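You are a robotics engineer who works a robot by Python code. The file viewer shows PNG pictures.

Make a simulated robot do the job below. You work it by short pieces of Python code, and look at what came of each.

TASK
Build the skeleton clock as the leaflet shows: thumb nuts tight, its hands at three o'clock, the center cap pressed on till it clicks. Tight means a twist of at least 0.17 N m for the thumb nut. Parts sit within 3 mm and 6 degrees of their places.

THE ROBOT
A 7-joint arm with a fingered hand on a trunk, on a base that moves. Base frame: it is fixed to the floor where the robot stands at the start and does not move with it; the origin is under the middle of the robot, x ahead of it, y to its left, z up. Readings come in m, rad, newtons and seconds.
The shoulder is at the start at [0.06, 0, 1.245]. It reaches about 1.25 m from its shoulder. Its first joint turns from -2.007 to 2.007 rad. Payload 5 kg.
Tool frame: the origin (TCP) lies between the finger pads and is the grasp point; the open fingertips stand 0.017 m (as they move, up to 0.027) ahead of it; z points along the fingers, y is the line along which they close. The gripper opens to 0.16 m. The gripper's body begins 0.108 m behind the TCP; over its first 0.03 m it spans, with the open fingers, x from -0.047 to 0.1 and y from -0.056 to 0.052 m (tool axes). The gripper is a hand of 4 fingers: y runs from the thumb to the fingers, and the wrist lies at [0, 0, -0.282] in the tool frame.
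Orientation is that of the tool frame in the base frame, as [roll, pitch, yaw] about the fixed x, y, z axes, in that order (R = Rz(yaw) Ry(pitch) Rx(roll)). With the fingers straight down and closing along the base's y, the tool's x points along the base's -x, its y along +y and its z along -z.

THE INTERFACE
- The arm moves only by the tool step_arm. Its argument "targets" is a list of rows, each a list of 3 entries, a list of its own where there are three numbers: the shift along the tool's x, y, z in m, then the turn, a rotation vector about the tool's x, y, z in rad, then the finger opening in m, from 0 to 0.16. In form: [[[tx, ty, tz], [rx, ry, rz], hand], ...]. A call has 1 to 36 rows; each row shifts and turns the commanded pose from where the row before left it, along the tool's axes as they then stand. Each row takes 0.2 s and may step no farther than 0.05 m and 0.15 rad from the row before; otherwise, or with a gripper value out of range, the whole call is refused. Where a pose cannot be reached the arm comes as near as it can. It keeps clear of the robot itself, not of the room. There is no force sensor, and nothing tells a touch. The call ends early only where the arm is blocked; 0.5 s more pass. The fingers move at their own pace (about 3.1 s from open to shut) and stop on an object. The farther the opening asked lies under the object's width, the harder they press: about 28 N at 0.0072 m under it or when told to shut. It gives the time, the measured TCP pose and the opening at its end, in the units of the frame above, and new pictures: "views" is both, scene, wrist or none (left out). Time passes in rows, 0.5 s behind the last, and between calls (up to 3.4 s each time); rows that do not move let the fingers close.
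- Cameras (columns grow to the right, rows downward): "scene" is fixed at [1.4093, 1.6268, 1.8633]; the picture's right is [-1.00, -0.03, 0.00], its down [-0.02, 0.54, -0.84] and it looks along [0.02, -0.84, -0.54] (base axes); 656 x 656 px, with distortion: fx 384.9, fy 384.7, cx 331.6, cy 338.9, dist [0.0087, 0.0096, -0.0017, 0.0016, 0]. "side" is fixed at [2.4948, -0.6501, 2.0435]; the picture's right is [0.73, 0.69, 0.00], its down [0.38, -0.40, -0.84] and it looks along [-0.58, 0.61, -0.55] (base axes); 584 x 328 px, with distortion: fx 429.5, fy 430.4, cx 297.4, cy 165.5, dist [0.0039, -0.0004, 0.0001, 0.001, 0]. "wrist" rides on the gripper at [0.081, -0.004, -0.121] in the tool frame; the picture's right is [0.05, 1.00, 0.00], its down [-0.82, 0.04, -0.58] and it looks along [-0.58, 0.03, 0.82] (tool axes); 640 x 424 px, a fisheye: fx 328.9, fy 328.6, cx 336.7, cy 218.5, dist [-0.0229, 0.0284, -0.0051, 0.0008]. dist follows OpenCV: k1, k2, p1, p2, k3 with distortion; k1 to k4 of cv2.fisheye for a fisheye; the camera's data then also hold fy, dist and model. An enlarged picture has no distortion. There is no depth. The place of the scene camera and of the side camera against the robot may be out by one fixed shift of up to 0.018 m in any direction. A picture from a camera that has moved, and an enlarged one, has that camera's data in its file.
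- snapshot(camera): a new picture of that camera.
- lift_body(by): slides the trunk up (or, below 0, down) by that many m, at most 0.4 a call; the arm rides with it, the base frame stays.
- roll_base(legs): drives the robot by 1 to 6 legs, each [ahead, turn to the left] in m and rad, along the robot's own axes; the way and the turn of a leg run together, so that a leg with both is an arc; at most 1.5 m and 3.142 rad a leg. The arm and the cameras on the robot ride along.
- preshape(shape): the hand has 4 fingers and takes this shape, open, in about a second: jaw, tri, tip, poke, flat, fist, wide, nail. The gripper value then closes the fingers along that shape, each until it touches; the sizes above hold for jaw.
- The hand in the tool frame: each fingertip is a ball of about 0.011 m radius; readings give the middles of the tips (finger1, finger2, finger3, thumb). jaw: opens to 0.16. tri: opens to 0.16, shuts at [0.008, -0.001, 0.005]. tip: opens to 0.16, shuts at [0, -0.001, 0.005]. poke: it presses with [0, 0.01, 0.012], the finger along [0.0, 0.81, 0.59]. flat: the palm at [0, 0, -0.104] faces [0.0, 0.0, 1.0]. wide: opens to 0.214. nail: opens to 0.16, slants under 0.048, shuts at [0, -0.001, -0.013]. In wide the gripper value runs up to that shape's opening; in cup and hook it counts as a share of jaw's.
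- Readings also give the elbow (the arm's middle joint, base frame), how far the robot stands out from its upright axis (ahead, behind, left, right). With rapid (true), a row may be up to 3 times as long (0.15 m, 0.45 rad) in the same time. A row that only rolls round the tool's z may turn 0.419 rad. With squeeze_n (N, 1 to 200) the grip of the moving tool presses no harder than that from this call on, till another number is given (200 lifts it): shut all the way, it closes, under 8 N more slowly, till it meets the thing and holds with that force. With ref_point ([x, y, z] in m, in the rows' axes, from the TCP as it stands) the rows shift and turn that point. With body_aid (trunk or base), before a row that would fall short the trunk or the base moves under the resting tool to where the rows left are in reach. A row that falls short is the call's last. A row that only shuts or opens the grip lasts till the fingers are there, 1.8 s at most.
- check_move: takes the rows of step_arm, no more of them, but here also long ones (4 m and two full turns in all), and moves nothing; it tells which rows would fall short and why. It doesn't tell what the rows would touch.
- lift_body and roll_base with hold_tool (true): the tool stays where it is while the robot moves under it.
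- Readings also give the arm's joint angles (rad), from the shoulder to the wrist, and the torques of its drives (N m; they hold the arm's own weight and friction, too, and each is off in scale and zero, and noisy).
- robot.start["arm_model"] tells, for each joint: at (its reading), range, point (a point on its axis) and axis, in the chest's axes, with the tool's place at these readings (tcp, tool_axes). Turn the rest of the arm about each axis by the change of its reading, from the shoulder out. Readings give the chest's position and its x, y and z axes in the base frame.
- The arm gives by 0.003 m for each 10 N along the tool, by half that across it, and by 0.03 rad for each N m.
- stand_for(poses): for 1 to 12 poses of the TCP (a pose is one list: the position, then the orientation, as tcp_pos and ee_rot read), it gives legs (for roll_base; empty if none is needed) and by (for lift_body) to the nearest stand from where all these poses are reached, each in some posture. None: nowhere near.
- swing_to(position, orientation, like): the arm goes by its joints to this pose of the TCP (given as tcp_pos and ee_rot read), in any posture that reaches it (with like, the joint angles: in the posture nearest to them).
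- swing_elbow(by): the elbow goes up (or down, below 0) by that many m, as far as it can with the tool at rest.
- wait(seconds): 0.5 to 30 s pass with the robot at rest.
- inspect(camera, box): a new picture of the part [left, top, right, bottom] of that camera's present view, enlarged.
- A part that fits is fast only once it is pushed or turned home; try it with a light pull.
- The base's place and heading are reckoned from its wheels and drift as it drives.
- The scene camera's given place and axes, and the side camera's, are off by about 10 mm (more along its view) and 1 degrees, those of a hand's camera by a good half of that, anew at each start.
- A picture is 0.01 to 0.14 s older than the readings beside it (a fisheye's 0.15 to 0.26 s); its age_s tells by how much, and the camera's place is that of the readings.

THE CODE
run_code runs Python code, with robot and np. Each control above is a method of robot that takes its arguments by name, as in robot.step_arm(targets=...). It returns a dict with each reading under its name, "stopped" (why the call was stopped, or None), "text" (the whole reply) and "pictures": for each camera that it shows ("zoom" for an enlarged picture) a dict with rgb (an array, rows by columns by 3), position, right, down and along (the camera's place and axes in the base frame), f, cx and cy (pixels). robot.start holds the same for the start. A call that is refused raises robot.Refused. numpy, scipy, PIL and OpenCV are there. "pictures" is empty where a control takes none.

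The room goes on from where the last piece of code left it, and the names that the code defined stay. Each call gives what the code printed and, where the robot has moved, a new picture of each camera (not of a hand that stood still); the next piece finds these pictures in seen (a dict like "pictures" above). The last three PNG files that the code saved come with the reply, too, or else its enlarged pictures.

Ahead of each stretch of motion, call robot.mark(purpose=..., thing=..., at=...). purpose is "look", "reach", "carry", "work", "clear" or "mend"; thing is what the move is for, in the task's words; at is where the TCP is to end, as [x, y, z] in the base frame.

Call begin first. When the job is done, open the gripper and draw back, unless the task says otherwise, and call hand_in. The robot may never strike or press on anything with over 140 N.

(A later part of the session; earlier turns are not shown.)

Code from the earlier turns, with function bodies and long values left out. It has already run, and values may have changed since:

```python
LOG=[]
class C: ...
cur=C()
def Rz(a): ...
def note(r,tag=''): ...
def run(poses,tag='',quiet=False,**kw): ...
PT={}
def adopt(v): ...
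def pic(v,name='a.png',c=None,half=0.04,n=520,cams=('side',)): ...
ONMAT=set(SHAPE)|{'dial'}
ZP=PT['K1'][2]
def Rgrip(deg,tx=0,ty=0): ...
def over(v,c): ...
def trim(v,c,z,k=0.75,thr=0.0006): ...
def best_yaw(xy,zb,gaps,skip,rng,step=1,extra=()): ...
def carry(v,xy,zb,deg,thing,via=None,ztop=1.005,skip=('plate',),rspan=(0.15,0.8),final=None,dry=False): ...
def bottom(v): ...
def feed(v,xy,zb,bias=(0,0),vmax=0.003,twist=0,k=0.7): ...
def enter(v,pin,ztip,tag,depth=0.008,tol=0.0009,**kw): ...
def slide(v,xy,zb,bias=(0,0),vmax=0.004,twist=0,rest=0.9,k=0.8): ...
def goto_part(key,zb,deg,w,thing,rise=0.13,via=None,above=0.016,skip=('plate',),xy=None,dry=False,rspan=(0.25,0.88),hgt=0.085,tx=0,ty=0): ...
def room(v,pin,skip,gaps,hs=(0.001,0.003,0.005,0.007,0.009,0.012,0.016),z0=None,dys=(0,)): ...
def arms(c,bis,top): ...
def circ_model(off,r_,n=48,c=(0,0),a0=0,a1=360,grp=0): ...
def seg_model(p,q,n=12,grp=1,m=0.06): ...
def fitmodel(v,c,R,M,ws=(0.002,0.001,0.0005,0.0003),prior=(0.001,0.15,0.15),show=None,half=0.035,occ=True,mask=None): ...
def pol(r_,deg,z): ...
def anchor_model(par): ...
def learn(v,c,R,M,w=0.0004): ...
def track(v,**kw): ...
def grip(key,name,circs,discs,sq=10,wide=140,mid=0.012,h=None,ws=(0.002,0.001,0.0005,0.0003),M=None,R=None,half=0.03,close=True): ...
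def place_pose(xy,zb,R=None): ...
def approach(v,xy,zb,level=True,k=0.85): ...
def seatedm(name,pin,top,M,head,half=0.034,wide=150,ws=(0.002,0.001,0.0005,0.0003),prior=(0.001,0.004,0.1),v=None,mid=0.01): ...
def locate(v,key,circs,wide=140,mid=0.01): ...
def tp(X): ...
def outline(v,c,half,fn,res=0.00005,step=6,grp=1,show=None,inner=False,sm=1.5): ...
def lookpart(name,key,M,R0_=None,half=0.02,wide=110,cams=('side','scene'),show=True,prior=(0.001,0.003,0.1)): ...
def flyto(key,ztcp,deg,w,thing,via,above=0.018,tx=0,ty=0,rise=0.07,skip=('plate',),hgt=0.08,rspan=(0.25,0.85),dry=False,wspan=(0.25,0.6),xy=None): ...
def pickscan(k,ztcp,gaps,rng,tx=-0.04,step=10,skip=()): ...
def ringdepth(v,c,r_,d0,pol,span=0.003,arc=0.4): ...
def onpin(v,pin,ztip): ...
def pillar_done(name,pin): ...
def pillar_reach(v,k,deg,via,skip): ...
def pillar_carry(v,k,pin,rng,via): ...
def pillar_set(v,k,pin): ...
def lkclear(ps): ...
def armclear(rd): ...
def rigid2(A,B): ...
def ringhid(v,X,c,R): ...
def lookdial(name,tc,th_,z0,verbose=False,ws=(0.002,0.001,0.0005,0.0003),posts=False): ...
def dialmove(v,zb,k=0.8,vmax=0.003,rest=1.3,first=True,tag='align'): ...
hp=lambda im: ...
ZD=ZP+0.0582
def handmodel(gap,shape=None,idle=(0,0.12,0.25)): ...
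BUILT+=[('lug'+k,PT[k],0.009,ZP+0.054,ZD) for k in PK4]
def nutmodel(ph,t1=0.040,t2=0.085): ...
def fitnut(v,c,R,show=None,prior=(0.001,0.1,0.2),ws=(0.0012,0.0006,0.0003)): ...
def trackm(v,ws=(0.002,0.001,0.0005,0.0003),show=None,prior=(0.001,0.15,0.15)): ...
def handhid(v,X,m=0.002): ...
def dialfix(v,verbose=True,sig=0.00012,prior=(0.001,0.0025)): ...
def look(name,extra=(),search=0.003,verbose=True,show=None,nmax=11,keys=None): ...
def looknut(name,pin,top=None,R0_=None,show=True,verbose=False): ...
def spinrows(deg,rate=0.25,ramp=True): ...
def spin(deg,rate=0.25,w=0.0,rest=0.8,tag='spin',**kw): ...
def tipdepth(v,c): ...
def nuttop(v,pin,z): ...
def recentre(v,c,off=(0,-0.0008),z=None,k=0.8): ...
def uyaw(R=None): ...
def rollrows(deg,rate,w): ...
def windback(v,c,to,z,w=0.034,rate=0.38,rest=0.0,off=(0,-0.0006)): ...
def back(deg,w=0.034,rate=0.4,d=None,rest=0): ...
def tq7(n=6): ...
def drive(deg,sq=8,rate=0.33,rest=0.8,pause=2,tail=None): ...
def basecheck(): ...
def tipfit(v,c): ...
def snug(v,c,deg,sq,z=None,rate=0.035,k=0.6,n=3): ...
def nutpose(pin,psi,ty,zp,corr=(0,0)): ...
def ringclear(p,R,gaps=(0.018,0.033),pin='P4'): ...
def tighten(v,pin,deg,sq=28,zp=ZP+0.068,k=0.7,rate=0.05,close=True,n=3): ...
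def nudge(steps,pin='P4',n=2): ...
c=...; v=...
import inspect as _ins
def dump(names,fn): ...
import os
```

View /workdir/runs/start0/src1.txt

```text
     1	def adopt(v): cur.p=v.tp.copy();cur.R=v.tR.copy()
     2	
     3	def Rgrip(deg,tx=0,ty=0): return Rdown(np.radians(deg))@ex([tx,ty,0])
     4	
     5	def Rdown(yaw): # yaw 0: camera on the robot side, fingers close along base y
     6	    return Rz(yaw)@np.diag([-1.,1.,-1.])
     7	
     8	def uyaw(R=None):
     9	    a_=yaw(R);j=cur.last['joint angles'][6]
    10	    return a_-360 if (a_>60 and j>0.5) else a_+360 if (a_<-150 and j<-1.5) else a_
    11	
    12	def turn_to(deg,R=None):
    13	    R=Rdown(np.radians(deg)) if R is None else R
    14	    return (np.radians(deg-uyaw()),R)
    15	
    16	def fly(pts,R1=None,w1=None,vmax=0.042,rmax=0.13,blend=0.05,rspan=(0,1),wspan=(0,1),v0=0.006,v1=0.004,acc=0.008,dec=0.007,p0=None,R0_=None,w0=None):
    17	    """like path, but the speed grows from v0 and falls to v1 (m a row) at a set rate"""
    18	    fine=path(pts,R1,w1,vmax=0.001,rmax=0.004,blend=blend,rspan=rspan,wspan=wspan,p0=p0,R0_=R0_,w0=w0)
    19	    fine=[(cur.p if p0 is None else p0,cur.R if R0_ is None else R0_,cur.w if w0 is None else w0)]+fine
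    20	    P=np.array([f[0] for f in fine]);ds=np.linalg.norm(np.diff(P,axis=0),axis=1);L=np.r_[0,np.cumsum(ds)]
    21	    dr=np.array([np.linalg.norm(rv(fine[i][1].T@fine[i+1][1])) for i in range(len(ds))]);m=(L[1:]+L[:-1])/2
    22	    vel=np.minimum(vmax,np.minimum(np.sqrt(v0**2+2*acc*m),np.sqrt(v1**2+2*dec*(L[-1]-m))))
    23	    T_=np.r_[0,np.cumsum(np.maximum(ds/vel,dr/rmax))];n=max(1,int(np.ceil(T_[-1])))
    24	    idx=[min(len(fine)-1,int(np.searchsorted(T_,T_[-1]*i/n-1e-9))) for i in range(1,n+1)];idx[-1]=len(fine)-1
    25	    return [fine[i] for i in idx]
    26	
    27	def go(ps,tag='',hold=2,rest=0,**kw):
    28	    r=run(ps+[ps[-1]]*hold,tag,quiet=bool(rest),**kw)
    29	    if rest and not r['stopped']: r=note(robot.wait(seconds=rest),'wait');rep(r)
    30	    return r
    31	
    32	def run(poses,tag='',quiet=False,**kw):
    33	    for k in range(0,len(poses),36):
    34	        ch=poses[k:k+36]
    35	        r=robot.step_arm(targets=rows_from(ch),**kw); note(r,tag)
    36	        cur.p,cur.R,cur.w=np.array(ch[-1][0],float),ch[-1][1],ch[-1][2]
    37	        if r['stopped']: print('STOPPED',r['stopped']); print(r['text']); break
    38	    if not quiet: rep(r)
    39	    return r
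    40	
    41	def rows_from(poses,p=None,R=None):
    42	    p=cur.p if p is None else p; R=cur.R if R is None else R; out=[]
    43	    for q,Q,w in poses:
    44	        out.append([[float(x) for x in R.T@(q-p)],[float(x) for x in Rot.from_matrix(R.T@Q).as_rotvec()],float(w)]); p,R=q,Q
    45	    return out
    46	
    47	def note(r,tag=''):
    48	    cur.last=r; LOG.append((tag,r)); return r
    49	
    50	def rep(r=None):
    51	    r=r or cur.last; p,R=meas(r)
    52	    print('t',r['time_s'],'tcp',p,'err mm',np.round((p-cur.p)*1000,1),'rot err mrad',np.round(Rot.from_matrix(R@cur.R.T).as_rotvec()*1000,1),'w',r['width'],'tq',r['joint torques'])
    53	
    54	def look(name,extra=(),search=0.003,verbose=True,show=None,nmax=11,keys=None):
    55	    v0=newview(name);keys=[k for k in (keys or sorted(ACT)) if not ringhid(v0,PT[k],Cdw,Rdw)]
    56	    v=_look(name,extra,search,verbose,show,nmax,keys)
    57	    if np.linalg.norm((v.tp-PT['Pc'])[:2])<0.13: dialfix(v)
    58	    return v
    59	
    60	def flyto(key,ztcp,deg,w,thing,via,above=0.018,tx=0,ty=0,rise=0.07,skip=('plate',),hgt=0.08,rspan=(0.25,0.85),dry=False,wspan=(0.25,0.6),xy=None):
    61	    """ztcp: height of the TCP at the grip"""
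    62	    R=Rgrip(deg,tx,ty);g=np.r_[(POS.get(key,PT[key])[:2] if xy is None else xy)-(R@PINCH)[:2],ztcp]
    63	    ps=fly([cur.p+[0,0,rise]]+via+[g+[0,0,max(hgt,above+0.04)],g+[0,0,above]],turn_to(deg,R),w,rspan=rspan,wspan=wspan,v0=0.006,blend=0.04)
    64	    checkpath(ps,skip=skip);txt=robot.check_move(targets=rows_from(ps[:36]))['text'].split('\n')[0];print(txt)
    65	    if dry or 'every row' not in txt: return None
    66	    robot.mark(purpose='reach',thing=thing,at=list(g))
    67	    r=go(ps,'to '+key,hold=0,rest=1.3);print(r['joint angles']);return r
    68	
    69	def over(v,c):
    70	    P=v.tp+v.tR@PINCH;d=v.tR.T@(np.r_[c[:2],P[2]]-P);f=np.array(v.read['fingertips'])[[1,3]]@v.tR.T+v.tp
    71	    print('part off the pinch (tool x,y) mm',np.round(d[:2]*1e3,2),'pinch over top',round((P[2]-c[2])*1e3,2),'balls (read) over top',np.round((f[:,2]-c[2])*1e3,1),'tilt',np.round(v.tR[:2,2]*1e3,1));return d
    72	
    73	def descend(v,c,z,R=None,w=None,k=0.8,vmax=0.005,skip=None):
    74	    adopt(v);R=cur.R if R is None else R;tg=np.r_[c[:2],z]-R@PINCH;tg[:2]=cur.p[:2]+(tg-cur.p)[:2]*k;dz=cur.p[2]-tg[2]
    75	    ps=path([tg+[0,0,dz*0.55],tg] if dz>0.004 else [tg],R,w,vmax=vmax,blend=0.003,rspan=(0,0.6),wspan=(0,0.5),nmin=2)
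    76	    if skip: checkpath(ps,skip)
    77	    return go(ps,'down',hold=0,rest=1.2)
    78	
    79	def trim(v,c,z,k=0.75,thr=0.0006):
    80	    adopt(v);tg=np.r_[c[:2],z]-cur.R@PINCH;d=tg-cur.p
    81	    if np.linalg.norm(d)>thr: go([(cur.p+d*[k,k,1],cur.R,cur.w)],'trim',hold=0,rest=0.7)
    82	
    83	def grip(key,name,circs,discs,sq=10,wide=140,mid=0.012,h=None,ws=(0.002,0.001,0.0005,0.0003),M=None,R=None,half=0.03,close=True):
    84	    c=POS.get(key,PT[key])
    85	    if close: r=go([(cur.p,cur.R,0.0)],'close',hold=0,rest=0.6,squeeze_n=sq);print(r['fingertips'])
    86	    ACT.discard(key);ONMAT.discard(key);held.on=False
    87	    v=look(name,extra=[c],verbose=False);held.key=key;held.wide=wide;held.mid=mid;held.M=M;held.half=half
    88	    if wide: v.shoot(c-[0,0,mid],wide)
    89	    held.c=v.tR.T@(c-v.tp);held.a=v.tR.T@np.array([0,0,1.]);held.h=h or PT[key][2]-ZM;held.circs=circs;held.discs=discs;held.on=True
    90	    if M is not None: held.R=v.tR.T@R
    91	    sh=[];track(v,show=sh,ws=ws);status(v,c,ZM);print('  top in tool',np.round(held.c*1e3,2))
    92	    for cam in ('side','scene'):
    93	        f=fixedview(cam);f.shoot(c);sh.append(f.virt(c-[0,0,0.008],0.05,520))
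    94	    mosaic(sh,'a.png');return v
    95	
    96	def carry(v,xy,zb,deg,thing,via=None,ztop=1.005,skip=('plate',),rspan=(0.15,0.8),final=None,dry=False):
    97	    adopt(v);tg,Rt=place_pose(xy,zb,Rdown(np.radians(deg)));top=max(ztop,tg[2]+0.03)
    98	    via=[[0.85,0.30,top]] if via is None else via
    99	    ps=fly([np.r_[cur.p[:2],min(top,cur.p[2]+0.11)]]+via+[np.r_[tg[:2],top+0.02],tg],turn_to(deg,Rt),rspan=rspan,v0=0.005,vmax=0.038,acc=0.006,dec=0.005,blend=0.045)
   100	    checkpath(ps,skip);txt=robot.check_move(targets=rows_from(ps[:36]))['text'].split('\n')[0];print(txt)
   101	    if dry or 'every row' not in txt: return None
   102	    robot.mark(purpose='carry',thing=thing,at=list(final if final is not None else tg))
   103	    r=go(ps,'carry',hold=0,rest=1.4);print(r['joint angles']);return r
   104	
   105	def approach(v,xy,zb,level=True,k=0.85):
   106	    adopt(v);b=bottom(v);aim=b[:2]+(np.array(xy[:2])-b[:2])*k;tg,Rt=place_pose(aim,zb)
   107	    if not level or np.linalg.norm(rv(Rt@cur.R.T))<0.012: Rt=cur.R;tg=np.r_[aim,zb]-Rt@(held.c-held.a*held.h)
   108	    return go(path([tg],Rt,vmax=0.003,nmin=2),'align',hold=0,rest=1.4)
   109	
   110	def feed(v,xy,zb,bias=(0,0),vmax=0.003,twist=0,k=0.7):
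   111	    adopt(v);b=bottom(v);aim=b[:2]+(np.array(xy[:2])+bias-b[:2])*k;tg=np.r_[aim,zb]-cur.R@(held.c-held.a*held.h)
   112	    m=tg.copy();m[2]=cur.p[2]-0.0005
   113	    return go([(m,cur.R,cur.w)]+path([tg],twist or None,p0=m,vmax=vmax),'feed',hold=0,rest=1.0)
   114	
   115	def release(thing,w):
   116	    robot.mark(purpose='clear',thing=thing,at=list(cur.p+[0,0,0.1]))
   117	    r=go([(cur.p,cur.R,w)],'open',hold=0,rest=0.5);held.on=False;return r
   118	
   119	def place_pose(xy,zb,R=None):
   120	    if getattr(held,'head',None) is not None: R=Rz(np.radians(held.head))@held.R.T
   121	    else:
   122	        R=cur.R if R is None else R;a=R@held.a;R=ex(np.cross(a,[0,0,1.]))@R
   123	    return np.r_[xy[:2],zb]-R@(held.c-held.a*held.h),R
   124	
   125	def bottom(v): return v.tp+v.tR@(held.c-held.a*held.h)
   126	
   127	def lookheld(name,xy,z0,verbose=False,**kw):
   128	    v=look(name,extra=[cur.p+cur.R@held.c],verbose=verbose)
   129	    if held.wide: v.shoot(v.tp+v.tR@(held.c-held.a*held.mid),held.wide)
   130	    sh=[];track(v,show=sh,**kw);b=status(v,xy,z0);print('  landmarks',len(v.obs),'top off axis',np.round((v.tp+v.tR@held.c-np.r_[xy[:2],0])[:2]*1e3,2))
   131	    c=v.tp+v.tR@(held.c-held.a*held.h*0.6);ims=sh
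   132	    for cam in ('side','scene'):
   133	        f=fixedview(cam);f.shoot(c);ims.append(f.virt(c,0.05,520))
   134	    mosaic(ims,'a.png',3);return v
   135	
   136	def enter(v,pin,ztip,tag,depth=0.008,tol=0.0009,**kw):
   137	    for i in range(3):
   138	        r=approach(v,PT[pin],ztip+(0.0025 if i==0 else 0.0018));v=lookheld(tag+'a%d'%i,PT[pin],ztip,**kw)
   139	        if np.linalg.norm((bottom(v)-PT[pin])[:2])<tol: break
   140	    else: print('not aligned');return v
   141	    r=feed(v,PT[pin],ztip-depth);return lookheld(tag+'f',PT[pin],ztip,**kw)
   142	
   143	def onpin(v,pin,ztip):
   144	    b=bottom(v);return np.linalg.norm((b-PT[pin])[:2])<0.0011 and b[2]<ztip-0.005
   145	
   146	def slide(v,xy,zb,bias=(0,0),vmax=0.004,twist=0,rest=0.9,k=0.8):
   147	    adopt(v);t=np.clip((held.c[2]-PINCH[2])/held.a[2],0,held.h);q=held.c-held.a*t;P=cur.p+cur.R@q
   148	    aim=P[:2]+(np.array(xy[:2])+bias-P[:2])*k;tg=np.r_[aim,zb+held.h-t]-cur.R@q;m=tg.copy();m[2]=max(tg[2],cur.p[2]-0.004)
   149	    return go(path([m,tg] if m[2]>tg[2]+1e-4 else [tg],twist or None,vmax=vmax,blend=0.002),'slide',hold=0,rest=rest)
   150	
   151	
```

View /workdir/runs/start0/src2.txt

```text
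     1	def looknut(name,pin,top=None,R0_=None,show=True,verbose=False):
     2	    c0=np.r_[PT[pin][:2],ZD+0.012];v=look(name,extra=[c0],verbose=verbose);v.shoot(c0,100);best=None
     3	    R0_=np.eye(3) if R0_ is None else R0_
     4	    for z in ((top,) if top else ZD+0.012+np.array([0,0.002,0.004,0.006])):
     5	        c,R,info=fitnut(v,np.r_[PT[pin][:2],z],R0_,prior=(0.0007,0.05,0.3));sc=sum(int(i.split('/')[0]) for i in info)-np.linalg.norm((c-PT[pin])[:2])*1e3
     6	        if best is None or sc>best[0]: best=(sc,c,R)
     7	    sh=[];c,R,info=fitmodel(v,best[1],best[2],Mt,ws=(0.0004,0.0003),prior=(0.002,0.2,0.2),half=0.026,show=sh)
     8	    hd=np.degrees(np.arctan2(R[1,0],R[0,0]));d=v.tR.T@(c-v.tp)
     9	    print('  nut: off axis',np.round((c-PT[pin])[:2]*1e3,2),'over seat',round((c[2]-0.012-ZD)*1e3,2),'tilt',np.round(R[:2,2]*1e3),'knurl',round(hd%18,2),info,'in tool',np.round(d*1e3,2),'tcp over plate',round((v.tp[2]-ZP)*1e3,2),'yaw',round(uyaw(v.tR),1))
    10	    if show:
    11	        for cam in ('side','scene'):
    12	            f=fixedview(cam);f.shoot(c);sh.append(f.virt(c-[0,0,0.006],0.04,620))
    13	        mosaic(sh,'a.png',3)
    14	    return v,c,R
    15	
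    16	def fitnut(v,c,R,show=None,prior=(0.001,0.1,0.2),ws=(0.0012,0.0006,0.0003)):
    17	    best=None
    18	    for d in (0,1,-1,2):
    19	        c2,R2,info=fitmodel(v,c,R@Rz(d*2*np.pi/NK/4),Mt,ws=ws,prior=prior,half=0.03);sc=sum(int(i.split('/')[0]) for i in info)
    20	        if best is None or sc>best[0]+2: best=(sc,c2,R2)
    21	    return fitmodel(v,best[1],best[2],Mt,ws=ws[-1:],prior=prior,half=0.03,show=show)
    22	
    23	def tipdepth(v,c):
    24	    """how far the post's flat tip lies under the nut's top, from the edge seen in the bore"""
    25	    d=c-v.p;d[2]=0;d/=np.linalg.norm(d);th_=np.arctan2(d[1],d[0])+np.linspace(-0.75,0.75,25);U=np.c_[np.cos(th_),np.sin(th_),0*th_];ds=np.arange(-0.0015,0.0062,0.00002)
    26	    I=lambda r_:np.array([v.sample(c-[0,0,q]+r_*U).mean(-1) for q in ds])
    27	    G=np.median(I(0.00188)-I(0.00212),1);G=ndi.gaussian_filter1d(G,2);i=int(G.argmax());return round(ds[i]*1e3,2),round(float(G[i]),1)
    28	
    29	def tipfit(v,c):
    30	    """depth of the post's tip under the nut's top, from the centre of its whole face"""
    31	    best=None
    32	    d0=tipdepth(v,c)[0]*1e-3;q=circfit(v,c-[0,0,d0],0.002,search=0.0003,dr=0.00015,pol=-1)
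    33	    if q is None: return None
    34	    u=c-v.p;h=np.linalg.norm(u[:2]);return round((d0-(q['c']-c)[:2]@u[:2]/h*(-u[2])/h)*1e3,3),round(q['r']*1e3,3),round(q['frac'],2)
    35	
    36	def recentre(v,c,off=(0,-0.0008),z=None,k=0.8):
    37	    adopt(v);tg=np.r_[c[:2]-(cur.R@[off[0],off[1],0.005])[:2],cur.p[2] if z is None else z];tg[:2]=cur.p[:2]+k*(tg-cur.p)[:2];return tg
    38	
    39	def spin(deg,rate=0.25,w=0.0,rest=0.8,tag='spin',**kw):
    40	    """deg>0: clockwise from above; pure rolls"""
    41	    rows=[[[0,0,0],[0,0,float(a_)],float(w)] for a_ in spinrows(deg,rate)]
    42	    r=note(robot.step_arm(targets=rows,**kw),tag);cur.R=cur.R@ex([0,0,np.radians(deg)]);cur.w=w
    43	    if r['stopped']: print('STOPPED',r['stopped'],r['text'][:400])
    44	    if rest: r=note(robot.wait(seconds=rest),'wait')
    45	    rep(r);print('  joints',r['joint angles']);return r
    46	
    47	def back(deg,w=0.034,rate=0.4,d=None,rest=0):
    48	    rows=[[[0,0,0],[0,0,0],w]];left=-deg
    49	    if d is not None and np.linalg.norm(d)>0.0004: rows.append([[float(x) for x in cur.R.T@d],[0,0,-0.14],w]);cur.p=cur.p+d;left+=np.degrees(0.14)
    50	    rows+=rollrows(left,rate,w)
    51	    r=note(robot.step_arm(targets=rows),'back');cur.R=cur.R@ex([0,0,-np.radians(deg)]);cur.w=w
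    52	    if r['stopped']: print('STOPPED',r['stopped'],r['text'][:400])
    53	    if rest: r=note(robot.wait(seconds=rest),'wait')
    54	    rep(r);return r
    55	
    56	def drive(deg,sq=8,rate=0.33,rest=0.8,pause=2,tail=None):
    57	    rows=[[[0,0,0],[0,0,0],0.0]]*(1+pause)+rollrows(deg,rate,0.0)
    58	    r=note(robot.step_arm(targets=rows,squeeze_n=sq),'drive');cur.R=cur.R@ex([0,0,np.radians(deg)]);cur.w=0.0
    59	    if r['stopped']: print('STOPPED',r['stopped'],r['text'][:400])
    60	    if rest: r=note(robot.wait(seconds=rest),'wait')
    61	    rep(r);print('  j7',r['joint angles'][6]);return r
    62	
    63	def snug(v,c,deg,sq,z=None,rate=0.035,k=0.6,n=3):
    64	    tg=recentre(v,c,off=(0,-0.0003),z=z,k=k);rows=[]
    65	    d=cur.R.T@(tg-cur.p);rows.append([[float(x) for x in d],[0,0,0.01],0.0]);rows+=[[[0,0,0],[0,0,0.01],0.0]]*2
    66	    a_=np.radians(deg)-0.03-0.03;m=int(np.ceil(a_/rate));rows+=[[[0,0,0],[0,0,a_/m],0.0]]*m+[[[0,0,0],[0,0,x],0.0] for x in (0.015,0.01,0.005)]
    67	    r=note(robot.step_arm(targets=rows,squeeze_n=sq),'snug');cur.p=tg;cur.R=cur.R@ex([0,0,np.radians(deg)]);rep(r)
    68	    if r['stopped']: print(r['stopped'])
    69	    print('  j7 torque',[r['joint torques'][6]]+[note(robot.wait(seconds=0.5),'wait')['joint torques'][6] for i in range(n)],r['fingertips'])
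    70	
    71	def nutpose(pin,psi,ty,zp,corr=(0,0)):
    72	    R=Rgrip(psi,0,ty);return np.r_[PT[pin][:2]+corr,zp]-R@np.array([0,-0.0006,0.005]),R
    73	
    74	def ringclear(p,R,gaps=(0.018,0.033),pin='P4'):
    75	    ob=[o for o in obstacles(['plate',pin,'pil'+pin])];return [(round(b[0]*1e3,1),b[1]) for b in (clear(p,R,handmodel(g_)[0],ob) for g_ in gaps)]
    76	
    77	def nudge(steps,pin='P4',n=2):
    78	    Q=np.array([0,-0.0006,0.005]);A=cur.p+cur.R@Q;R=cur.R.copy();ps=[(A-Rz(-s)@R@Q,Rz(-s)@R,0.0) for s in np.cumsum(steps)]
    79	    r=run(ps,'nudge');T=[r['joint torques'][6]]+[note(robot.wait(seconds=0.5),'wait')['joint torques'][6] for i in range(n)];print('  j7',T);return T
    80	
    81	def tq7(n=6):
    82	    T=np.array([note(robot.wait(seconds=0.5),'wait')['joint torques'] for i in range(n)]);return np.round(T.mean(0),3),np.round(T[:,6].std(),3)
    83	
    84	def handmodel(gap,shape=None,idle=(0,0.12,0.25)):
    85	    if (shape or MODE)!='jaw': return handmodel_nail(gap,shape,idle)
    86	    H=handmodel_tip(gap,idle=())[0];out=[H]
    87	    for g_ in ((gap,0.0) if gap<0.03 else (gap,)):
    88	        F=handmodel_tip(g_,idle=())[0][:27]
    89	        for x in (-0.03,0.03): out.append(F+[x,0,0,0,0])
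    90	    return np.concatenate(out),0.005
    91	
    92	def handmodel(gap,shape='tip',idle=(0,0.12,0.25)):
    93	    zt=0.005;af=np.radians(np.interp(gap,[0.01,0.06,0.16],[55,35,0]));at=np.radians(np.interp(gap,[0.01,0.06,0.16],[30,12,-20]))
    94	    out=[]
    95	    def chain(x,pts,rs,g):
    96	        for i in range(len(pts)-1):
    97	            for t in np.linspace(0,1,9): out.append([x,*(pts[i]+(pts[i+1]-pts[i])*t),rs[i]+(rs[i+1]-rs[i])*t,g if i==len(pts)-2 else 1])
    98	    for sg,al,b,l1,rt,z_,rs in ((1,af,np.array([0.04,-0.112]),0.063,0.011,0.0065,[0.013,0.0135,0.012,0.011]),(-1,at,np.array([-0.04,-0.112]),0.060,0.013,0.004,[0.014,0.015,0.014,0.013])):
    99	        t=np.array([sg*(gap/2+rt),z_]);d=t+0.024*np.array([sg*np.sin(al),-np.cos(al)])
   100	        chain(0,[b,ik2(b,d,l1,0.041,sg),d,t],rs,0)
   101	    b=np.array([0.04,-0.112])
   102	    for a_ in idle:
   103	        Q=np.array([[np.cos(a_),-np.sin(a_)],[np.sin(a_),np.cos(a_)]])
   104	        for x in (-0.03,0.03): chain(x,[b]+[b+Q@(np.array(q)-b) for q in ([0.080,-0.064],[0.108,-0.033],[0.123,-0.014])],[0.013,0.0135,0.012,0.011],1)
   105	    for x in np.linspace(-0.035,0.09,8):
   106	        for y in ((-0.04,0,0.04) if x<0.04 else (0,)): out.append([x,y,-0.125,0.018,1])
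   107	    return np.array(out),zt
   108	
   109	def handmodel(gap,shape=None,idle=(0,0.12,0.25)):
   110	    if (shape or MODE)!='nail' or gap>0.065: return handmodel_tip(gap,idle=idle)
   111	    s=np.clip((0.065-gap)/0.017,0,1);out=[]
   112	    def chain(x,pts,rs,g):
   113	        for i in range(len(pts)-1):
   114	            for t in np.linspace(0,1,9): out.append([x,*(pts[i]+(pts[i+1]-pts[i])*t),rs[i]+(rs[i+1]-rs[i])*t,g if i==len(pts)-2 else 1])
   115	    for sg,al,b,l1,rt,z_,rs in ((1,np.radians(35+35*s),np.array([0.04,-0.112]),0.063,0.011,0.0065-0.019*s,[0.013,0.0135,0.012,0.011]),(-1,np.radians(12+58*s),np.array([-0.04,-0.112]),0.060,0.013,0.004-0.0177*s,[0.014,0.015,0.014,0.013])):
   116	        t=np.array([sg*(gap/2+rt),z_]);d=t+0.024*np.array([sg*np.sin(al),-np.cos(al)])
   117	        chain(0,[b,ik2(b,d,l1,0.041,sg),d,t],rs,0)
   118	    return np.concatenate([np.array(out),handmodel_tip(gap,idle=idle)[0][54:]]),-0.013
   119	
   120	def clear(p,R,H,obst):
   121	    X=H[:,:3]@R.T+p;best=(9,'')
   122	    for name,c,r_,z0,z1 in obst:
   123	        dr=np.hypot(X[:,0]-c[0],X[:,1]-c[1])-r_;dz=np.maximum(z0-X[:,2],X[:,2]-z1)
   124	        d=np.hypot(np.maximum(dr,0),np.maximum(dz,0))+np.minimum(np.maximum(dr,dz),0)-H[:,3]
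   125	        if d.min()<best[0]: best=(d.min(),name)
   126	    return best
   127	
   128	def checkpath(ps,skip=(),part=None):
   129	    best=(9,'',0);bl=9;ob_=obstacles(skip);p0,R0_=cur.p,cur.R
   130	    for i,(p,R,w) in enumerate(ps):
   131	        H=handmodel(min(max(w,0.008),0.15))[0];H=np.concatenate([H,[[0,0,z,0.05,1] for z in(-0.17,-0.22,-0.28)]])
   132	        for s in (0.33,0.66,1):
   133	            q=p0+(p-p0)*s;Q=R0_@ex(rv(R0_.T@R)*s);d,n=clear(q,Q,H,ob_)
   134	            if d<best[0]: best=(d,n,i)
   135	            bl=min(bl,(LK.query(H[:,:3]@Q.T+q)[0]-H[:,3]).min())
   136	        p0,R0_=p,R
   137	    print('rows',len(ps),'least clearance mm',round(best[0]*1e3,1),best[1],'row',best[2],'leaflet',round(bl*1e3))
   138	
   139	def obstacles(skip=()):
   140	    o=[('mat',np.array([0.8,0.1]),0.6,0.5,ZM),('plate',PT['Pc'],0.09,0.5,ZP)]
   141	    for k in ONMAT:
   142	        if k in skip: continue
   143	        if k=='dial': o.append((k,np.mean([PT[q] for q in('L1','L4','L8','L11')],0),0.092,ZM,PT['L1'][2]+0.001));continue
   144	        r1,r2,d=SHAPE[k];o+=[(k,PT[k],r1,ZM,PT[k][2]),(k,PT[k],r2,ZM,PT[k][2]-d)]
   145	    return [q for q in o+pinobs()+BUILT if q[0] not in skip]
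   146	
   147	def lookpart(name,key,M,R0_=None,half=0.02,wide=110,cams=('side','scene'),show=True,prior=(0.001,0.003,0.1)):
   148	    c0=POS.get(key,PT[key]);v=look(name,extra=[c0],verbose=False);v.shoot(c0,wide);sh=[]
   149	    c,R,info=fitmodel(v,c0,np.eye(3) if R0_ is None else R0_,M,show=sh,half=half,prior=prior)
   150	    print('  part seen at',np.round((c-c0)*1e3,2),info,'landmarks',len(v.obs),'tcp over mat',round((v.tp[2]-ZM)*1e3,2),'tcp over part top',round((v.tp[2]-c[2])*1e3,2));over(v,c)
   151	    for cam in cams:
   152	        f=fixedview(cam);f.shoot(c);sh.append(f.virt(c,0.035,620))
   153	    mosaic(sh,'a.png',3);return v,c,R
   154	
   155	def seatedm(name,pin,top,M,head,half=0.034,wide=150,ws=(0.002,0.001,0.0005,0.0003),prior=(0.001,0.004,0.1),v=None,mid=0.01):
   156	    c0=np.r_[PT[pin][:2],top]
   157	    if v is None: v=look(name,extra=[c0],verbose=False)
   158	    R0_=Rz(np.radians(head))
   159	    if wide: v.shoot(c0+R0_@(M[:,:3].min(0)+M[:,:3].max(0))/2,wide)
   160	    sh=[];c,R,info=fitmodel(v,c0,R0_,M,ws=ws,show=sh,prior=prior,half=half)
   161	    print('let go: top off axis',np.round((c-PT[pin])[:2]*1e3,2),'top over plate',round((c[2]-ZP)*1e3,2),'heading',round(np.degrees(np.arctan2(R[1,0],R[0,0])),2),'want',round(head,2),'tilt',np.round(R[:2,2]*1e3,1),info)
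   162	    for cam in ('side','scene'):
   163	        f=fixedview(cam);f.shoot(c);sh.append(f.virt(c-[0,0,0.01],0.06,620))
   164	    mosaic(sh,'a.png',3);return v,c,R
   165	
   166	def outline(v,c,half,fn,res=0.00005,step=6,grp=1,show=None,inner=False,sm=1.5):
   167	    """edge model (in the part's level, world axes) from a mask of the top view"""
   168	    im=v.top(c,half,res);m=fn(im.astype(float));m=ndi.gaussian_filter(m.astype(float),sm)>0.5
   169	    cs,hi=cv2.findContours(m.astype(np.uint8),cv2.RETR_CCOMP,cv2.CHAIN_APPROX_NONE);n=im.shape[0]
   170	    cs=sorted(cs,key=cv2.contourArea,reverse=True)[:2 if inner else 1];out=[];im=im.copy()
   171	    for q in cs:
   172	        q=q[:,0].astype(float);P=np.stack([((n-1)/2-q[:,1])*res,((n-1)/2-q[:,0])*res,0*q[:,0]],1);P=ndi.gaussian_filter1d(P,2,axis=0,mode='wrap')
   173	        T=np.roll(P,-4,0)-np.roll(P,4,0);T/=np.linalg.norm(T,axis=1)[:,None];st=(np.roll(T,4,0)*np.roll(T,-4,0)).sum(1)>0.93
   174	        ii=[i for i in range(0,len(P),step) if st[i]];out.append(np.c_[P[ii],T[ii],np.full(len(ii),grp)])
   175	        for i in ii: cv2.circle(im,(int(q[i,0]),int(q[i,1])),1,(255,0,255),-1)
   176	    if show is not None: show.append(im)
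   177	    return np.concatenate(out)
   178	
   179	def fitmodel(v,c,R,M,ws=(0.002,0.001,0.0005,0.0003),prior=(0.001,0.15,0.15),show=None,half=0.035,occ=True,mask=None):
   180	    c0,R0_=np.array(c,float),np.array(R,float);x=np.zeros(6)
   181	    px=np.linalg.norm(c0-v.p)/max(p['f'] for p in v.pics)
   182	    pose=lambda x:(c0+x[:3],ex(x[3:])@R0_)
   183	    for w in ws:
   184	        c,R=pose(x);X=M[:,:3]@R.T+c;T=M[:,3:6]@R.T;D=X-v.p;L=np.linalg.norm(D,axis=1);D/=L[:,None];N=np.cross(T,D);N/=np.linalg.norm(N,axis=1)[:,None]
   185	        ok=np.ones(len(M),bool)
   186	        if occ and v.cam=='wrist':
   187	            f=np.array(v.read['fingertips'])
   188	            for i,rt,dv in ((1,0.0115,[0,0.8,-0.6]),(3,0.0133,[0,-0.5,-0.87])):
   189	                for e in (0,0.008,0.016,0.024):
   190	                    t_=v.tp+v.tR@(f[i]+e*np.array(dv));s=np.clip((t_-v.p)@D.T,0,L);ok&=np.linalg.norm(t_-v.p-s[:,None]*D,axis=1)>rt
   191	        if mask: ok&=mask(X)
   192	        st_=px*0.5;t=np.arange(-w-4*st_,w+4*st_,st_);tt=t[4:-4];k=np.zeros(len(M),int);g=np.zeros(len(M))
   193	        for grp in np.unique(M[:,6]):
   194	            ii=np.nonzero((M[:,6]==grp)&ok)[0]
   195	            if len(ii)==0: continue
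   196	            I=np.mean([v.sample(X[ii,None]+t[None,:,None]*N[ii,None]+T[ii,None]*j*px) for j in(-1.5,0,1.5)],0)
   197	            G=(np.linalg.norm(ndi.gaussian_filter1d(I,2.0,axis=1,order=1),axis=-1)/1.7)[:,4:-4]
   198	            k[ii]=(G*np.exp(-0.5*(tt/(1.2*w))**2)).argmax(1);g[ii]=G[np.arange(len(ii)),k[ii]]
   199	        vis=ok.copy();ok&=(g>0.8)&(k>0)&(k<len(tt)-1);Y=X+tt[k][:,None]*N;Dy=Y-v.p;Dy/=np.linalg.norm(Dy,axis=1)[:,None]
   200	        def res(x):
   201	            c,R=pose(x);X=M[ok,:3]@R.T+c;n=np.cross(M[ok,3:6]@R.T,Dy[ok]);n/=np.linalg.norm(n,axis=1)[:,None]
   202	            return np.r_[x[:3]/prior[0]*0.3,x[3:5]/prior[1]*0.3,x[5]/prior[2]*0.3,((X-v.p)*n).sum(1)/max(px,w/6)]
   203	        s=least_squares(res,x,x_scale=[1e-3]*3+[0.02]*3,loss='cauchy');x=s.x
   204	    c,R=pose(x);e=np.full(len(M),9.);e[ok]=s.fun[6:]*max(px,ws[-1]/6);inl=np.abs(e)<1.6*px
   205	    info=['%d/%d'%(inl[M[:,6]==grp].sum(),vis[M[:,6]==grp].sum()) for grp in np.unique(M[:,6])]
   206	    if show is not None:
   207	        X=M[:,:3]@R.T+c;q=v.virt((X.min(0)+X.max(0))/2,half,620);im=q['rgb'].copy()
   208	        for u,i_,vi in zip(proj(q,X),inl,vis):
   209	            if vi: cv2.circle(im,(int(u[0]*16),int(u[1]*16)),16,(255,0,255) if i_ else (0,255,255),-1,cv2.LINE_AA,4)
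   210	        show.append(im)
   211	    return c,R,info
   212	
   213	def circ_model(off,r_,n=48,c=(0,0),a0=0,a1=360,grp=0):
   214	    th=np.radians(np.linspace(a0,a1,n,endpoint=(a1-a0)<360))
   215	    return np.stack([c[0]+r_*np.cos(th),c[1]+r_*np.sin(th),0*th-off,-np.sin(th),np.cos(th),0*th,0*th+grp],1)
   216	
   217	def seg_model(p,q,n=12,grp=1,m=0.06):
   218	    p,q=np.array(p,float),np.array(q,float);t=np.linspace(m,1-m,n)[:,None];T=(q-p)/np.linalg.norm(q-p)
   219	    return np.concatenate([p+t*(q-p),np.tile(T,(n,1)),np.full((n,1),grp)],1)
   220	
   221	def learn(v,c,R,M,w=0.0004):
   222	    """snap the model's points onto the edges seen in v, each in its own level"""
   223	    X=M[:,:3]@R.T+c;T=M[:,3:6]@R.T;N=np.cross(T,R[:,2]);px=np.linalg.norm(c-v.p)/max(p['f'] for p in v.pics);t=np.arange(-w-2*px,w+2*px,px/2);M=M.copy();keep=np.ones(len(M),bool)
   224	    for grp in np.unique(M[:,6]):
   225	        if grp==0: continue
   226	        ii=np.nonzero(M[:,6]==grp)[0];I=np.mean([v.sample(X[ii,None]+t[None,:,None]*N[ii,None]+T[ii,None]*j*px) for j in(-2,0,2)],0)
   227	        G=(np.linalg.norm(ndi.gaussian_filter1d(I,2.0,axis=1,order=1),axis=-1)/1.7)[:,4:-4];k=G.argmax(1);keep[ii]=(G.max(1)>1)&(k>0)&(k<G.shape[1]-1)
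   228	        M[ii,:3]+=(t[4:-4][k][:,None]*N[ii])@R
   229	    return M[keep]
   230	
   231	def locate(v,key,circs,wide=140,mid=0.01):
   232	    c=POS.get(key,PT[key])
   233	    if wide: v.shoot(c-[0,0,mid],wide)
   234	    c2,a,info=fitpart(v,c,np.array([0,0,1.]),circs,prior=(0.001,0.003));print('  part seen at',np.round((c2-c)*1e3,2),info);return c2
   235	
   236	
```

View /workdir/runs/start0/page.png

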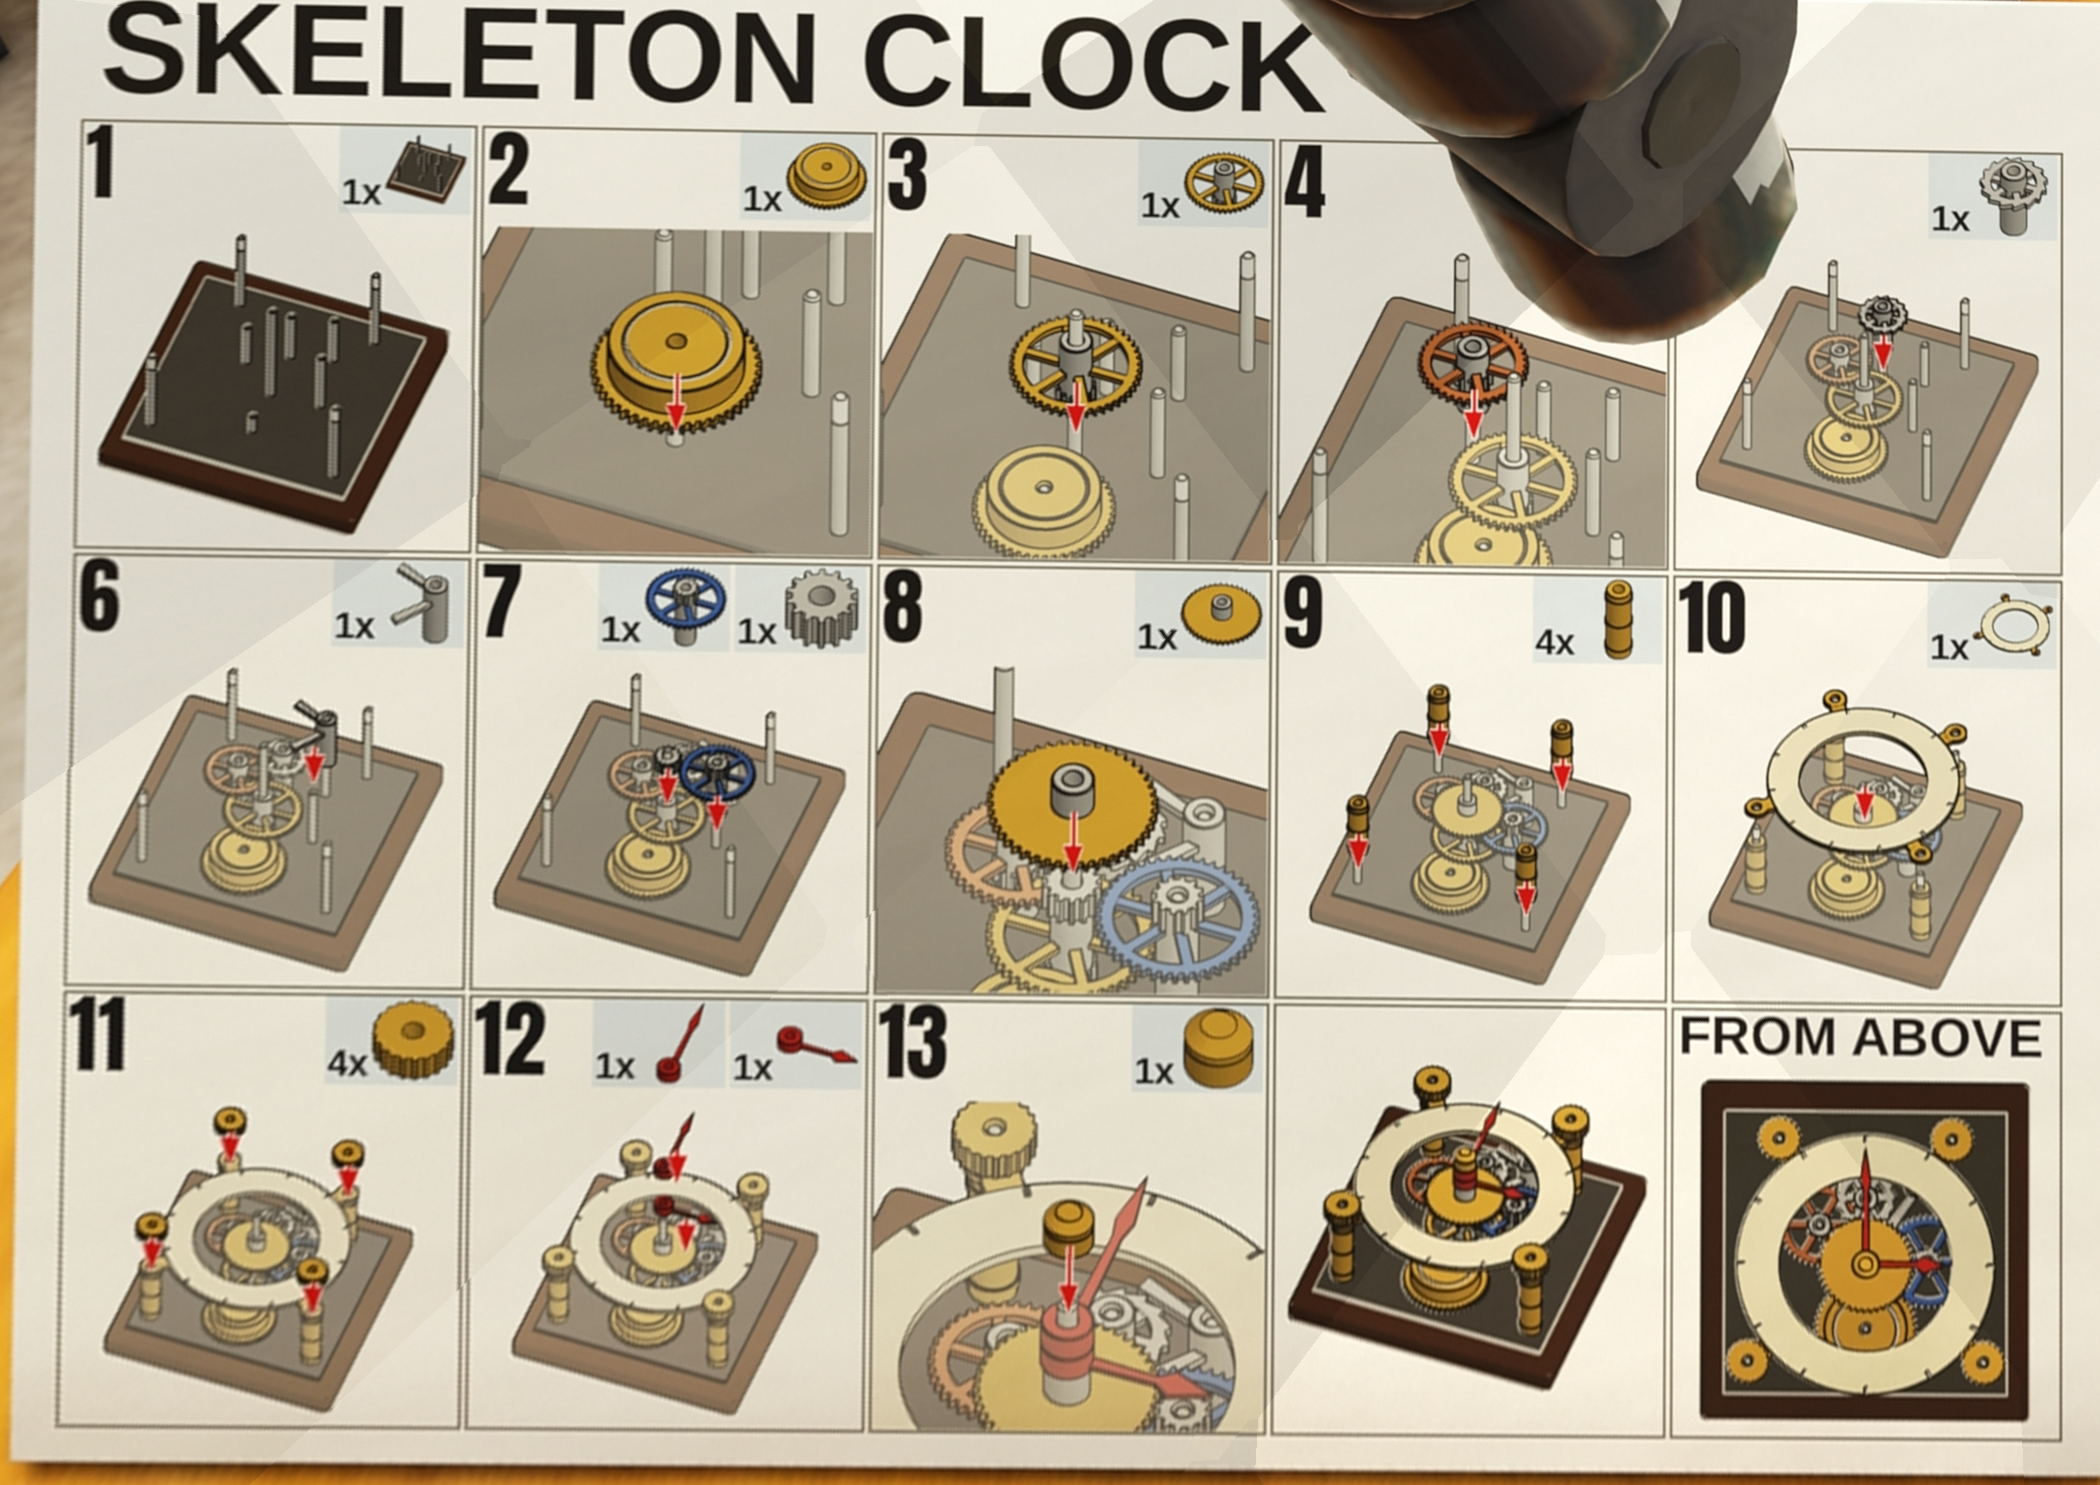

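```python
print(cur.last['text'])
v,c,R=looknut('u0','P4',top=ZD+0.012)
```

```text
time_s: 531.0
tcp_pos: [0.8504, 0.4752, 0.9391]
ee_rot: [3.137, -0.168, 0.703]
width: 0.0092
shape: jaw
fingertips: [[0.0298, -0.0037, 0.0016], [-0.0004, 0.0223, 0.0073], [-0.0298, -0.0044, 0.0011], [0.0002, -0.0188, 0.0033]]
joint angles: [-0.304, 0.822, -0.265, 1.724, 0.522, 0.517, 0.764]
joint torques: [1.84, -42.25, -11.47, -12.74, -0.09, -1.05, 0.1]
elbow: [0.5198, 0.4142, 1.5547]
trunk travel left (down, up): [-0.6, 0.39]
robot x, y, heading: [0.1085, 0.2212, 0.2]
stands out: [0.852, 0.312, 0.35, 0.35]
chest position: [0.0991, 0.2202, 1.2468]
chest axes: [[0.9795, 0.2012, 0.0072], [-0.2012, 0.9795, -0.0003], [-0.0071, -0.0011, 1.0]]
  dial fix 144/327 change [-0.01  0.03 -0.03  0.4  -0.29 -0.11] sd [0.05 0.04 0.13] points {'TPc': 0.2, 'Pc': 0.3, 'P4': 0.6, 'Bblue': 0.6, 'TPb': 0.1, 'P8': 0.8} true-cmd [-2.82  2.13 -0.96]
  nut: off axis [-0.18 -0.18] over seat -0.15 tilt [5. 2.] knurl 2.17 ['23/36', '42/54'] in tool [0.93 2.2  2.12] tcp over plate 71.97 yaw -139.8
at 531 s; pictures: a.png
```

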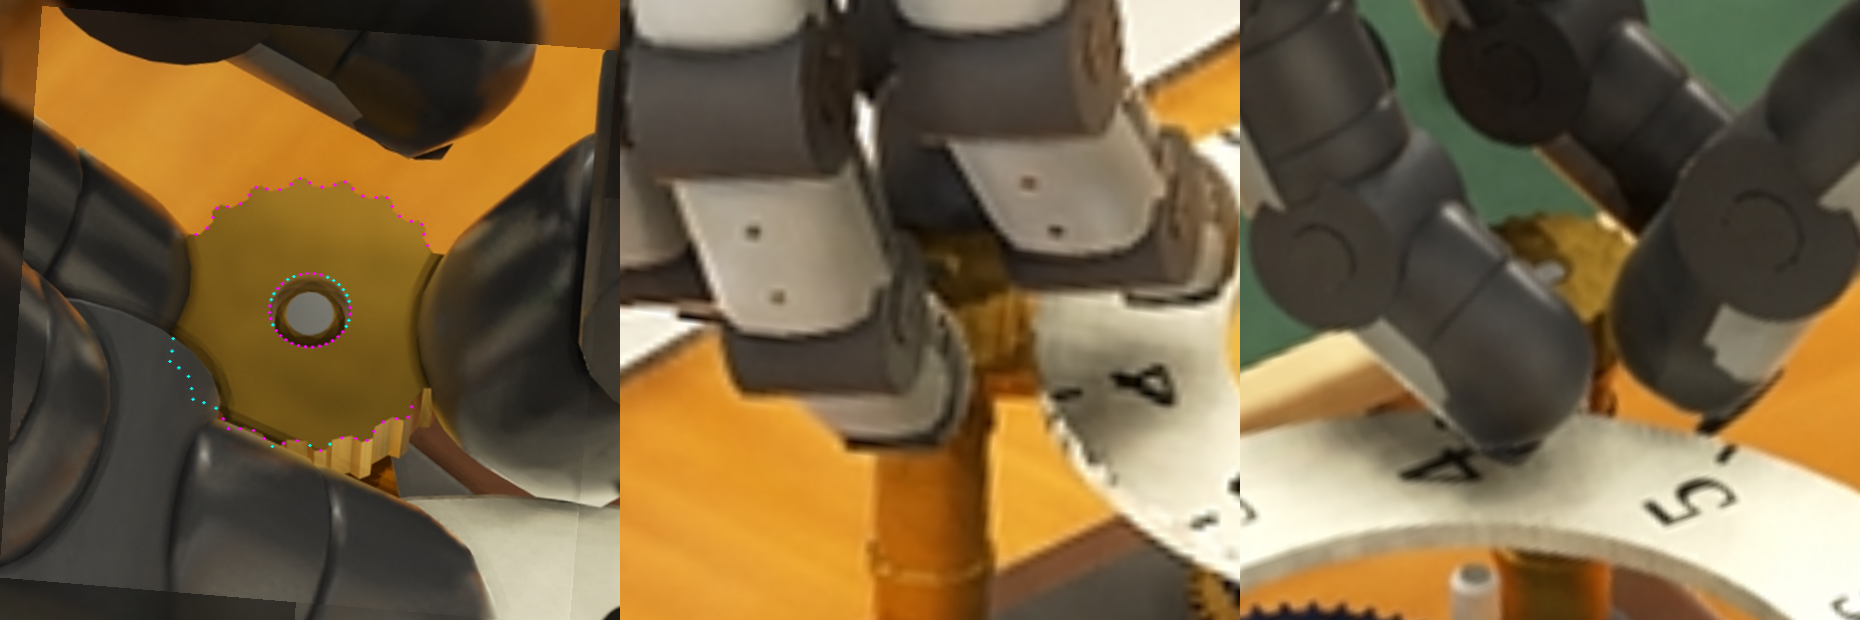

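```python
for i,(t,r) in enumerate(LOG):
    if (t in('close','lift') and i<262 ) :
        r2=LOG[i+1][1];f=np.array(r2['fingertips'])*1e3
        print(i,t,r2['shape'],'w',r2['width'],'f2',f[1],'th',f[3],'gap',round(f[1,1]-f[3,1]-24,1))
for i in (264,266,268,279,281,285,290,300,305,309,313,315,316,317,319,321,322,325,326,327,328):
    r2=LOG[i][1];f=np.array(r2['fingertips'])*1e3
    print(i,LOG[i][0],'f1',f[0],'f2',f[1],'th',f[3],'gap',round(f[1,1]-f[3,1]-24,1),'tq',r2['joint torques'][4:])
```

```text
8 close nail w 0.054 f2 [-0.4 37.8 -7.1] th [ -0.4 -39.3  -9. ] gap 53.1
13 close tip w 0.0416 f2 [ 0.2 29.7  6.4] th [  0.4 -34.4   4.2] gap 40.1
14 lift tip w 0.0416 f2 [ 0.2 29.7  6.4] th [  0.4 -34.4   4.2] gap 40.1
28 close tip w 0.009 f2 [ 0.2 14.8  6.5] th [  0.2 -17.8   4. ] gap 8.6
52 close tip w 0.0029 f2 [0.1 7.8 5. ] th [ -0.1 -13.9   3.2] gap -2.3
53 lift tip w 0.0001 f2 [-0.4  6.3  7.1] th [ -0.5 -11.9   4.2] gap -5.8
59 close tip w 0.0397 f2 [ 0.8 29.6  6.2] th [ -0.7 -33.3   3.4] gap 38.9
61 lift tip w 0.0397 f2 [ 0.8 29.6  6.2] th [ -0.7 -33.3   3.4] gap 38.9
79 close tip w 0.0272 f2 [-0.2 24.3  7.4] th [  0.2 -27.3   4.2] gap 27.6
81 lift tip w 0.0271 f2 [-0.2 24.3  7.4] th [  0.2 -27.3   4.2] gap 27.6
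101 close tip w 0.0088 f2 [ 0.7 14.8  7. ] th [ -0.8 -18.4   3.2] gap 9.2
103 lift tip w 0.0089 f2 [ 0.7 14.8  7. ] th [ -0.8 -18.4   3.2] gap 9.2
121 close tip w 0.0451 f2 [ 0.5 32.3  6. ] th [ -0.6 -36.9   4. ] gap 45.2
123 lift tip w 0.0451 f2 [ 0.5 32.3  6. ] th [ -0.6 -36.9   4. ] gap 45.2
145 close nail w 0.0096 f2 [ -0.7  13.9 -12.3] th [  0.4 -18.9 -14.1] gap 8.8
147 lift nail w 0.008 f2 [ -0.3  13.  -12. ] th [  0.4 -18.9 -14.1] gap 7.9
164 close nail w 0.0094 f2 [ -0.5  12.4 -12.4] th [ -0.4 -18.2 -14.1] gap 6.6
166 lift nail w 0.0094 f2 [ -0.5  12.4 -12.4] th [ -0.4 -18.2 -14.1] gap 6.6
182 close nail w 0.0094 f2 [ -0.7  13.6 -12. ] th [  0.3 -20.8 -13.5] gap 10.4
184 lift nail w 0.0094 f2 [ -0.7  13.6 -12. ] th [  0.3 -20.8 -13.5] gap 10.4
198 close nail w 0.0087 f2 [  0.6  13.1 -11.3] th [  0.7 -18.8 -13.5] gap 7.9
214 close nail w 0.01 f2 [  0.2  12.2 -12.4] th [ -0.4 -20.  -13.9] gap 8.2
228 close nail w 0.0093 f2 [ -0.5  12.7 -11.9] th [  0.4 -20.2 -14.6] gap 8.9
245 close jaw w 0.1393 f2 [ 0.2 81.7  7.2] th [ -0.5 -85.1   3.6] gap 142.8
247 lift jaw w 0.1381 f2 [ 0.2 81.7  7.2] th [ -0.5 -85.1   3.6] gap 142.8
264 wait f1 [29.6  7.6  4.6] f2 [-0.8 19.   5.5] th [  0.7 -22.9   2.5] gap 17.9 tq [0.06, 0.26, 0.08]
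266 wait f1 [29.6  7.6  4.6] f2 [ 0.1 20.1  6.4] th [  0.7 -22.9   2.5] gap 19.0 tq [0.04, 0.21, 0.12]
268 wait f1 [29.8  6.7  4.9] f2 [ 0.1 20.1  6.4] th [  0.7 -22.9   2.5] gap 19.0 tq [0.04, 0.27, 0.11]
279 wait f1 [30.5  4.7  4.4] f2 [ 0.1 20.5  7. ] th [ -0.4 -20.    4. ] gap 16.5 tq [0.38, -0.72, 0.15]
281 wait f1 [30.5  4.7  4.4] f2 [-0.4 22.   7. ] th [ -0.4 -20.    4. ] gap 18.0 tq [-0.71, 0.4, 0.11]
285 wait f1 [30.8  5.8  5.2] f2 [-0.4 20.6  7.8] th [  0.  -22.9   3.3] gap 19.5 tq [-0.05, 0.38, 0.05]
290 wait f1 [29.3  1.2  5.2] f2 [-0.3 18.9  5.6] th [ -0.4 -22.4   3.6] gap 17.3 tq [-0.18, 0.12, 0.11]
300 wait f1 [29.7  5.5  4.8] f2 [ 0.  20.3  5.2] th [  0.4 -22.3   3.3] gap 18.6 tq [-0.09, 0.45, 0.1]
305 wait f1 [30.2  8.1  5.5] f2 [ 0. 21.  6.] th [ -0.2 -21.8   4.6] gap 18.8 tq [0.92, -0.57, 0.16]
309 wait f1 [30.2  8.1  5.5] f2 [ 0.3 22.3  5.8] th [ -0.2 -21.8   4.6] gap 20.1 tq [0.03, -0.17, 0.11]
313 wait f1 [29.7  5.6  5.5] f2 [ 0.3 22.3  5.8] th [  0.5 -20.4   3.5] gap 18.7 tq [-0.31, -0.59, 0.14]
315 wait f1 [29.9 27.2  5.8] f2 [ 0.3 27.   5.2] th [  0.5 -28.6   4.2] gap 31.6 tq [0.25, 0.13, 0.08]
316 tighten f1 [29.4 -4.8  0.8] f2 [-0.4 22.3  7.3] th [  0.2 -18.8   3.3] gap 17.1 tq [0.33, -1.76, 0.15]
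317 wait f1 [29.4 -4.8  0.8] f2 [-0.4 22.3  7.3] th [  0.2 -18.8   3.3] gap 17.1 tq [0.29, -1.73, 0.2]
319 wait f1 [29.4 -4.8  0.8] f2 [-0.4 22.3  7.3] th [  0.2 -18.8   3.3] gap 17.1 tq [0.3, -1.8, 0.18]
321 wait f1 [29.4 -4.8  0.8] f2 [-0.4 22.3  7.3] th [  0.2 -18.8   3.3] gap 17.1 tq [0.51, -1.93, 0.18]
322 wait f1 [29.4 -4.8  0.8] f2 [-0.4 22.3  7.3] th [  0.2 -18.8   3.3] gap 17.1 tq [0.51, -1.93, 0.18]
325 wait f1 [29.4 -4.8  0.8] f2 [-0.4 22.3  7.3] th [  0.2 -18.8   3.3] gap 17.1 tq [0.25, -1.46, 0.15]
326 nudge f1 [29.8 -3.7  1.6] f2 [-0.4 22.3  7.3] th [  0.2 -18.8   3.3] gap 17.1 tq [0.06, -0.9, 0.08]
327 wait f1 [29.8 -3.7  1.6] f2 [-0.4 22.3  7.3] th [  0.2 -18.8   3.3] gap 17.1 tq [-0.09, -0.97, 0.1]
328 wait f1 [29.8 -3.7  1.6] f2 [-0.4 22.3  7.3] th [  0.2 -18.8   3.3] gap 17.1 tq [-0.09, -1.05, 0.1]
at 531 s; pictures: none, as the robot has not moved
```

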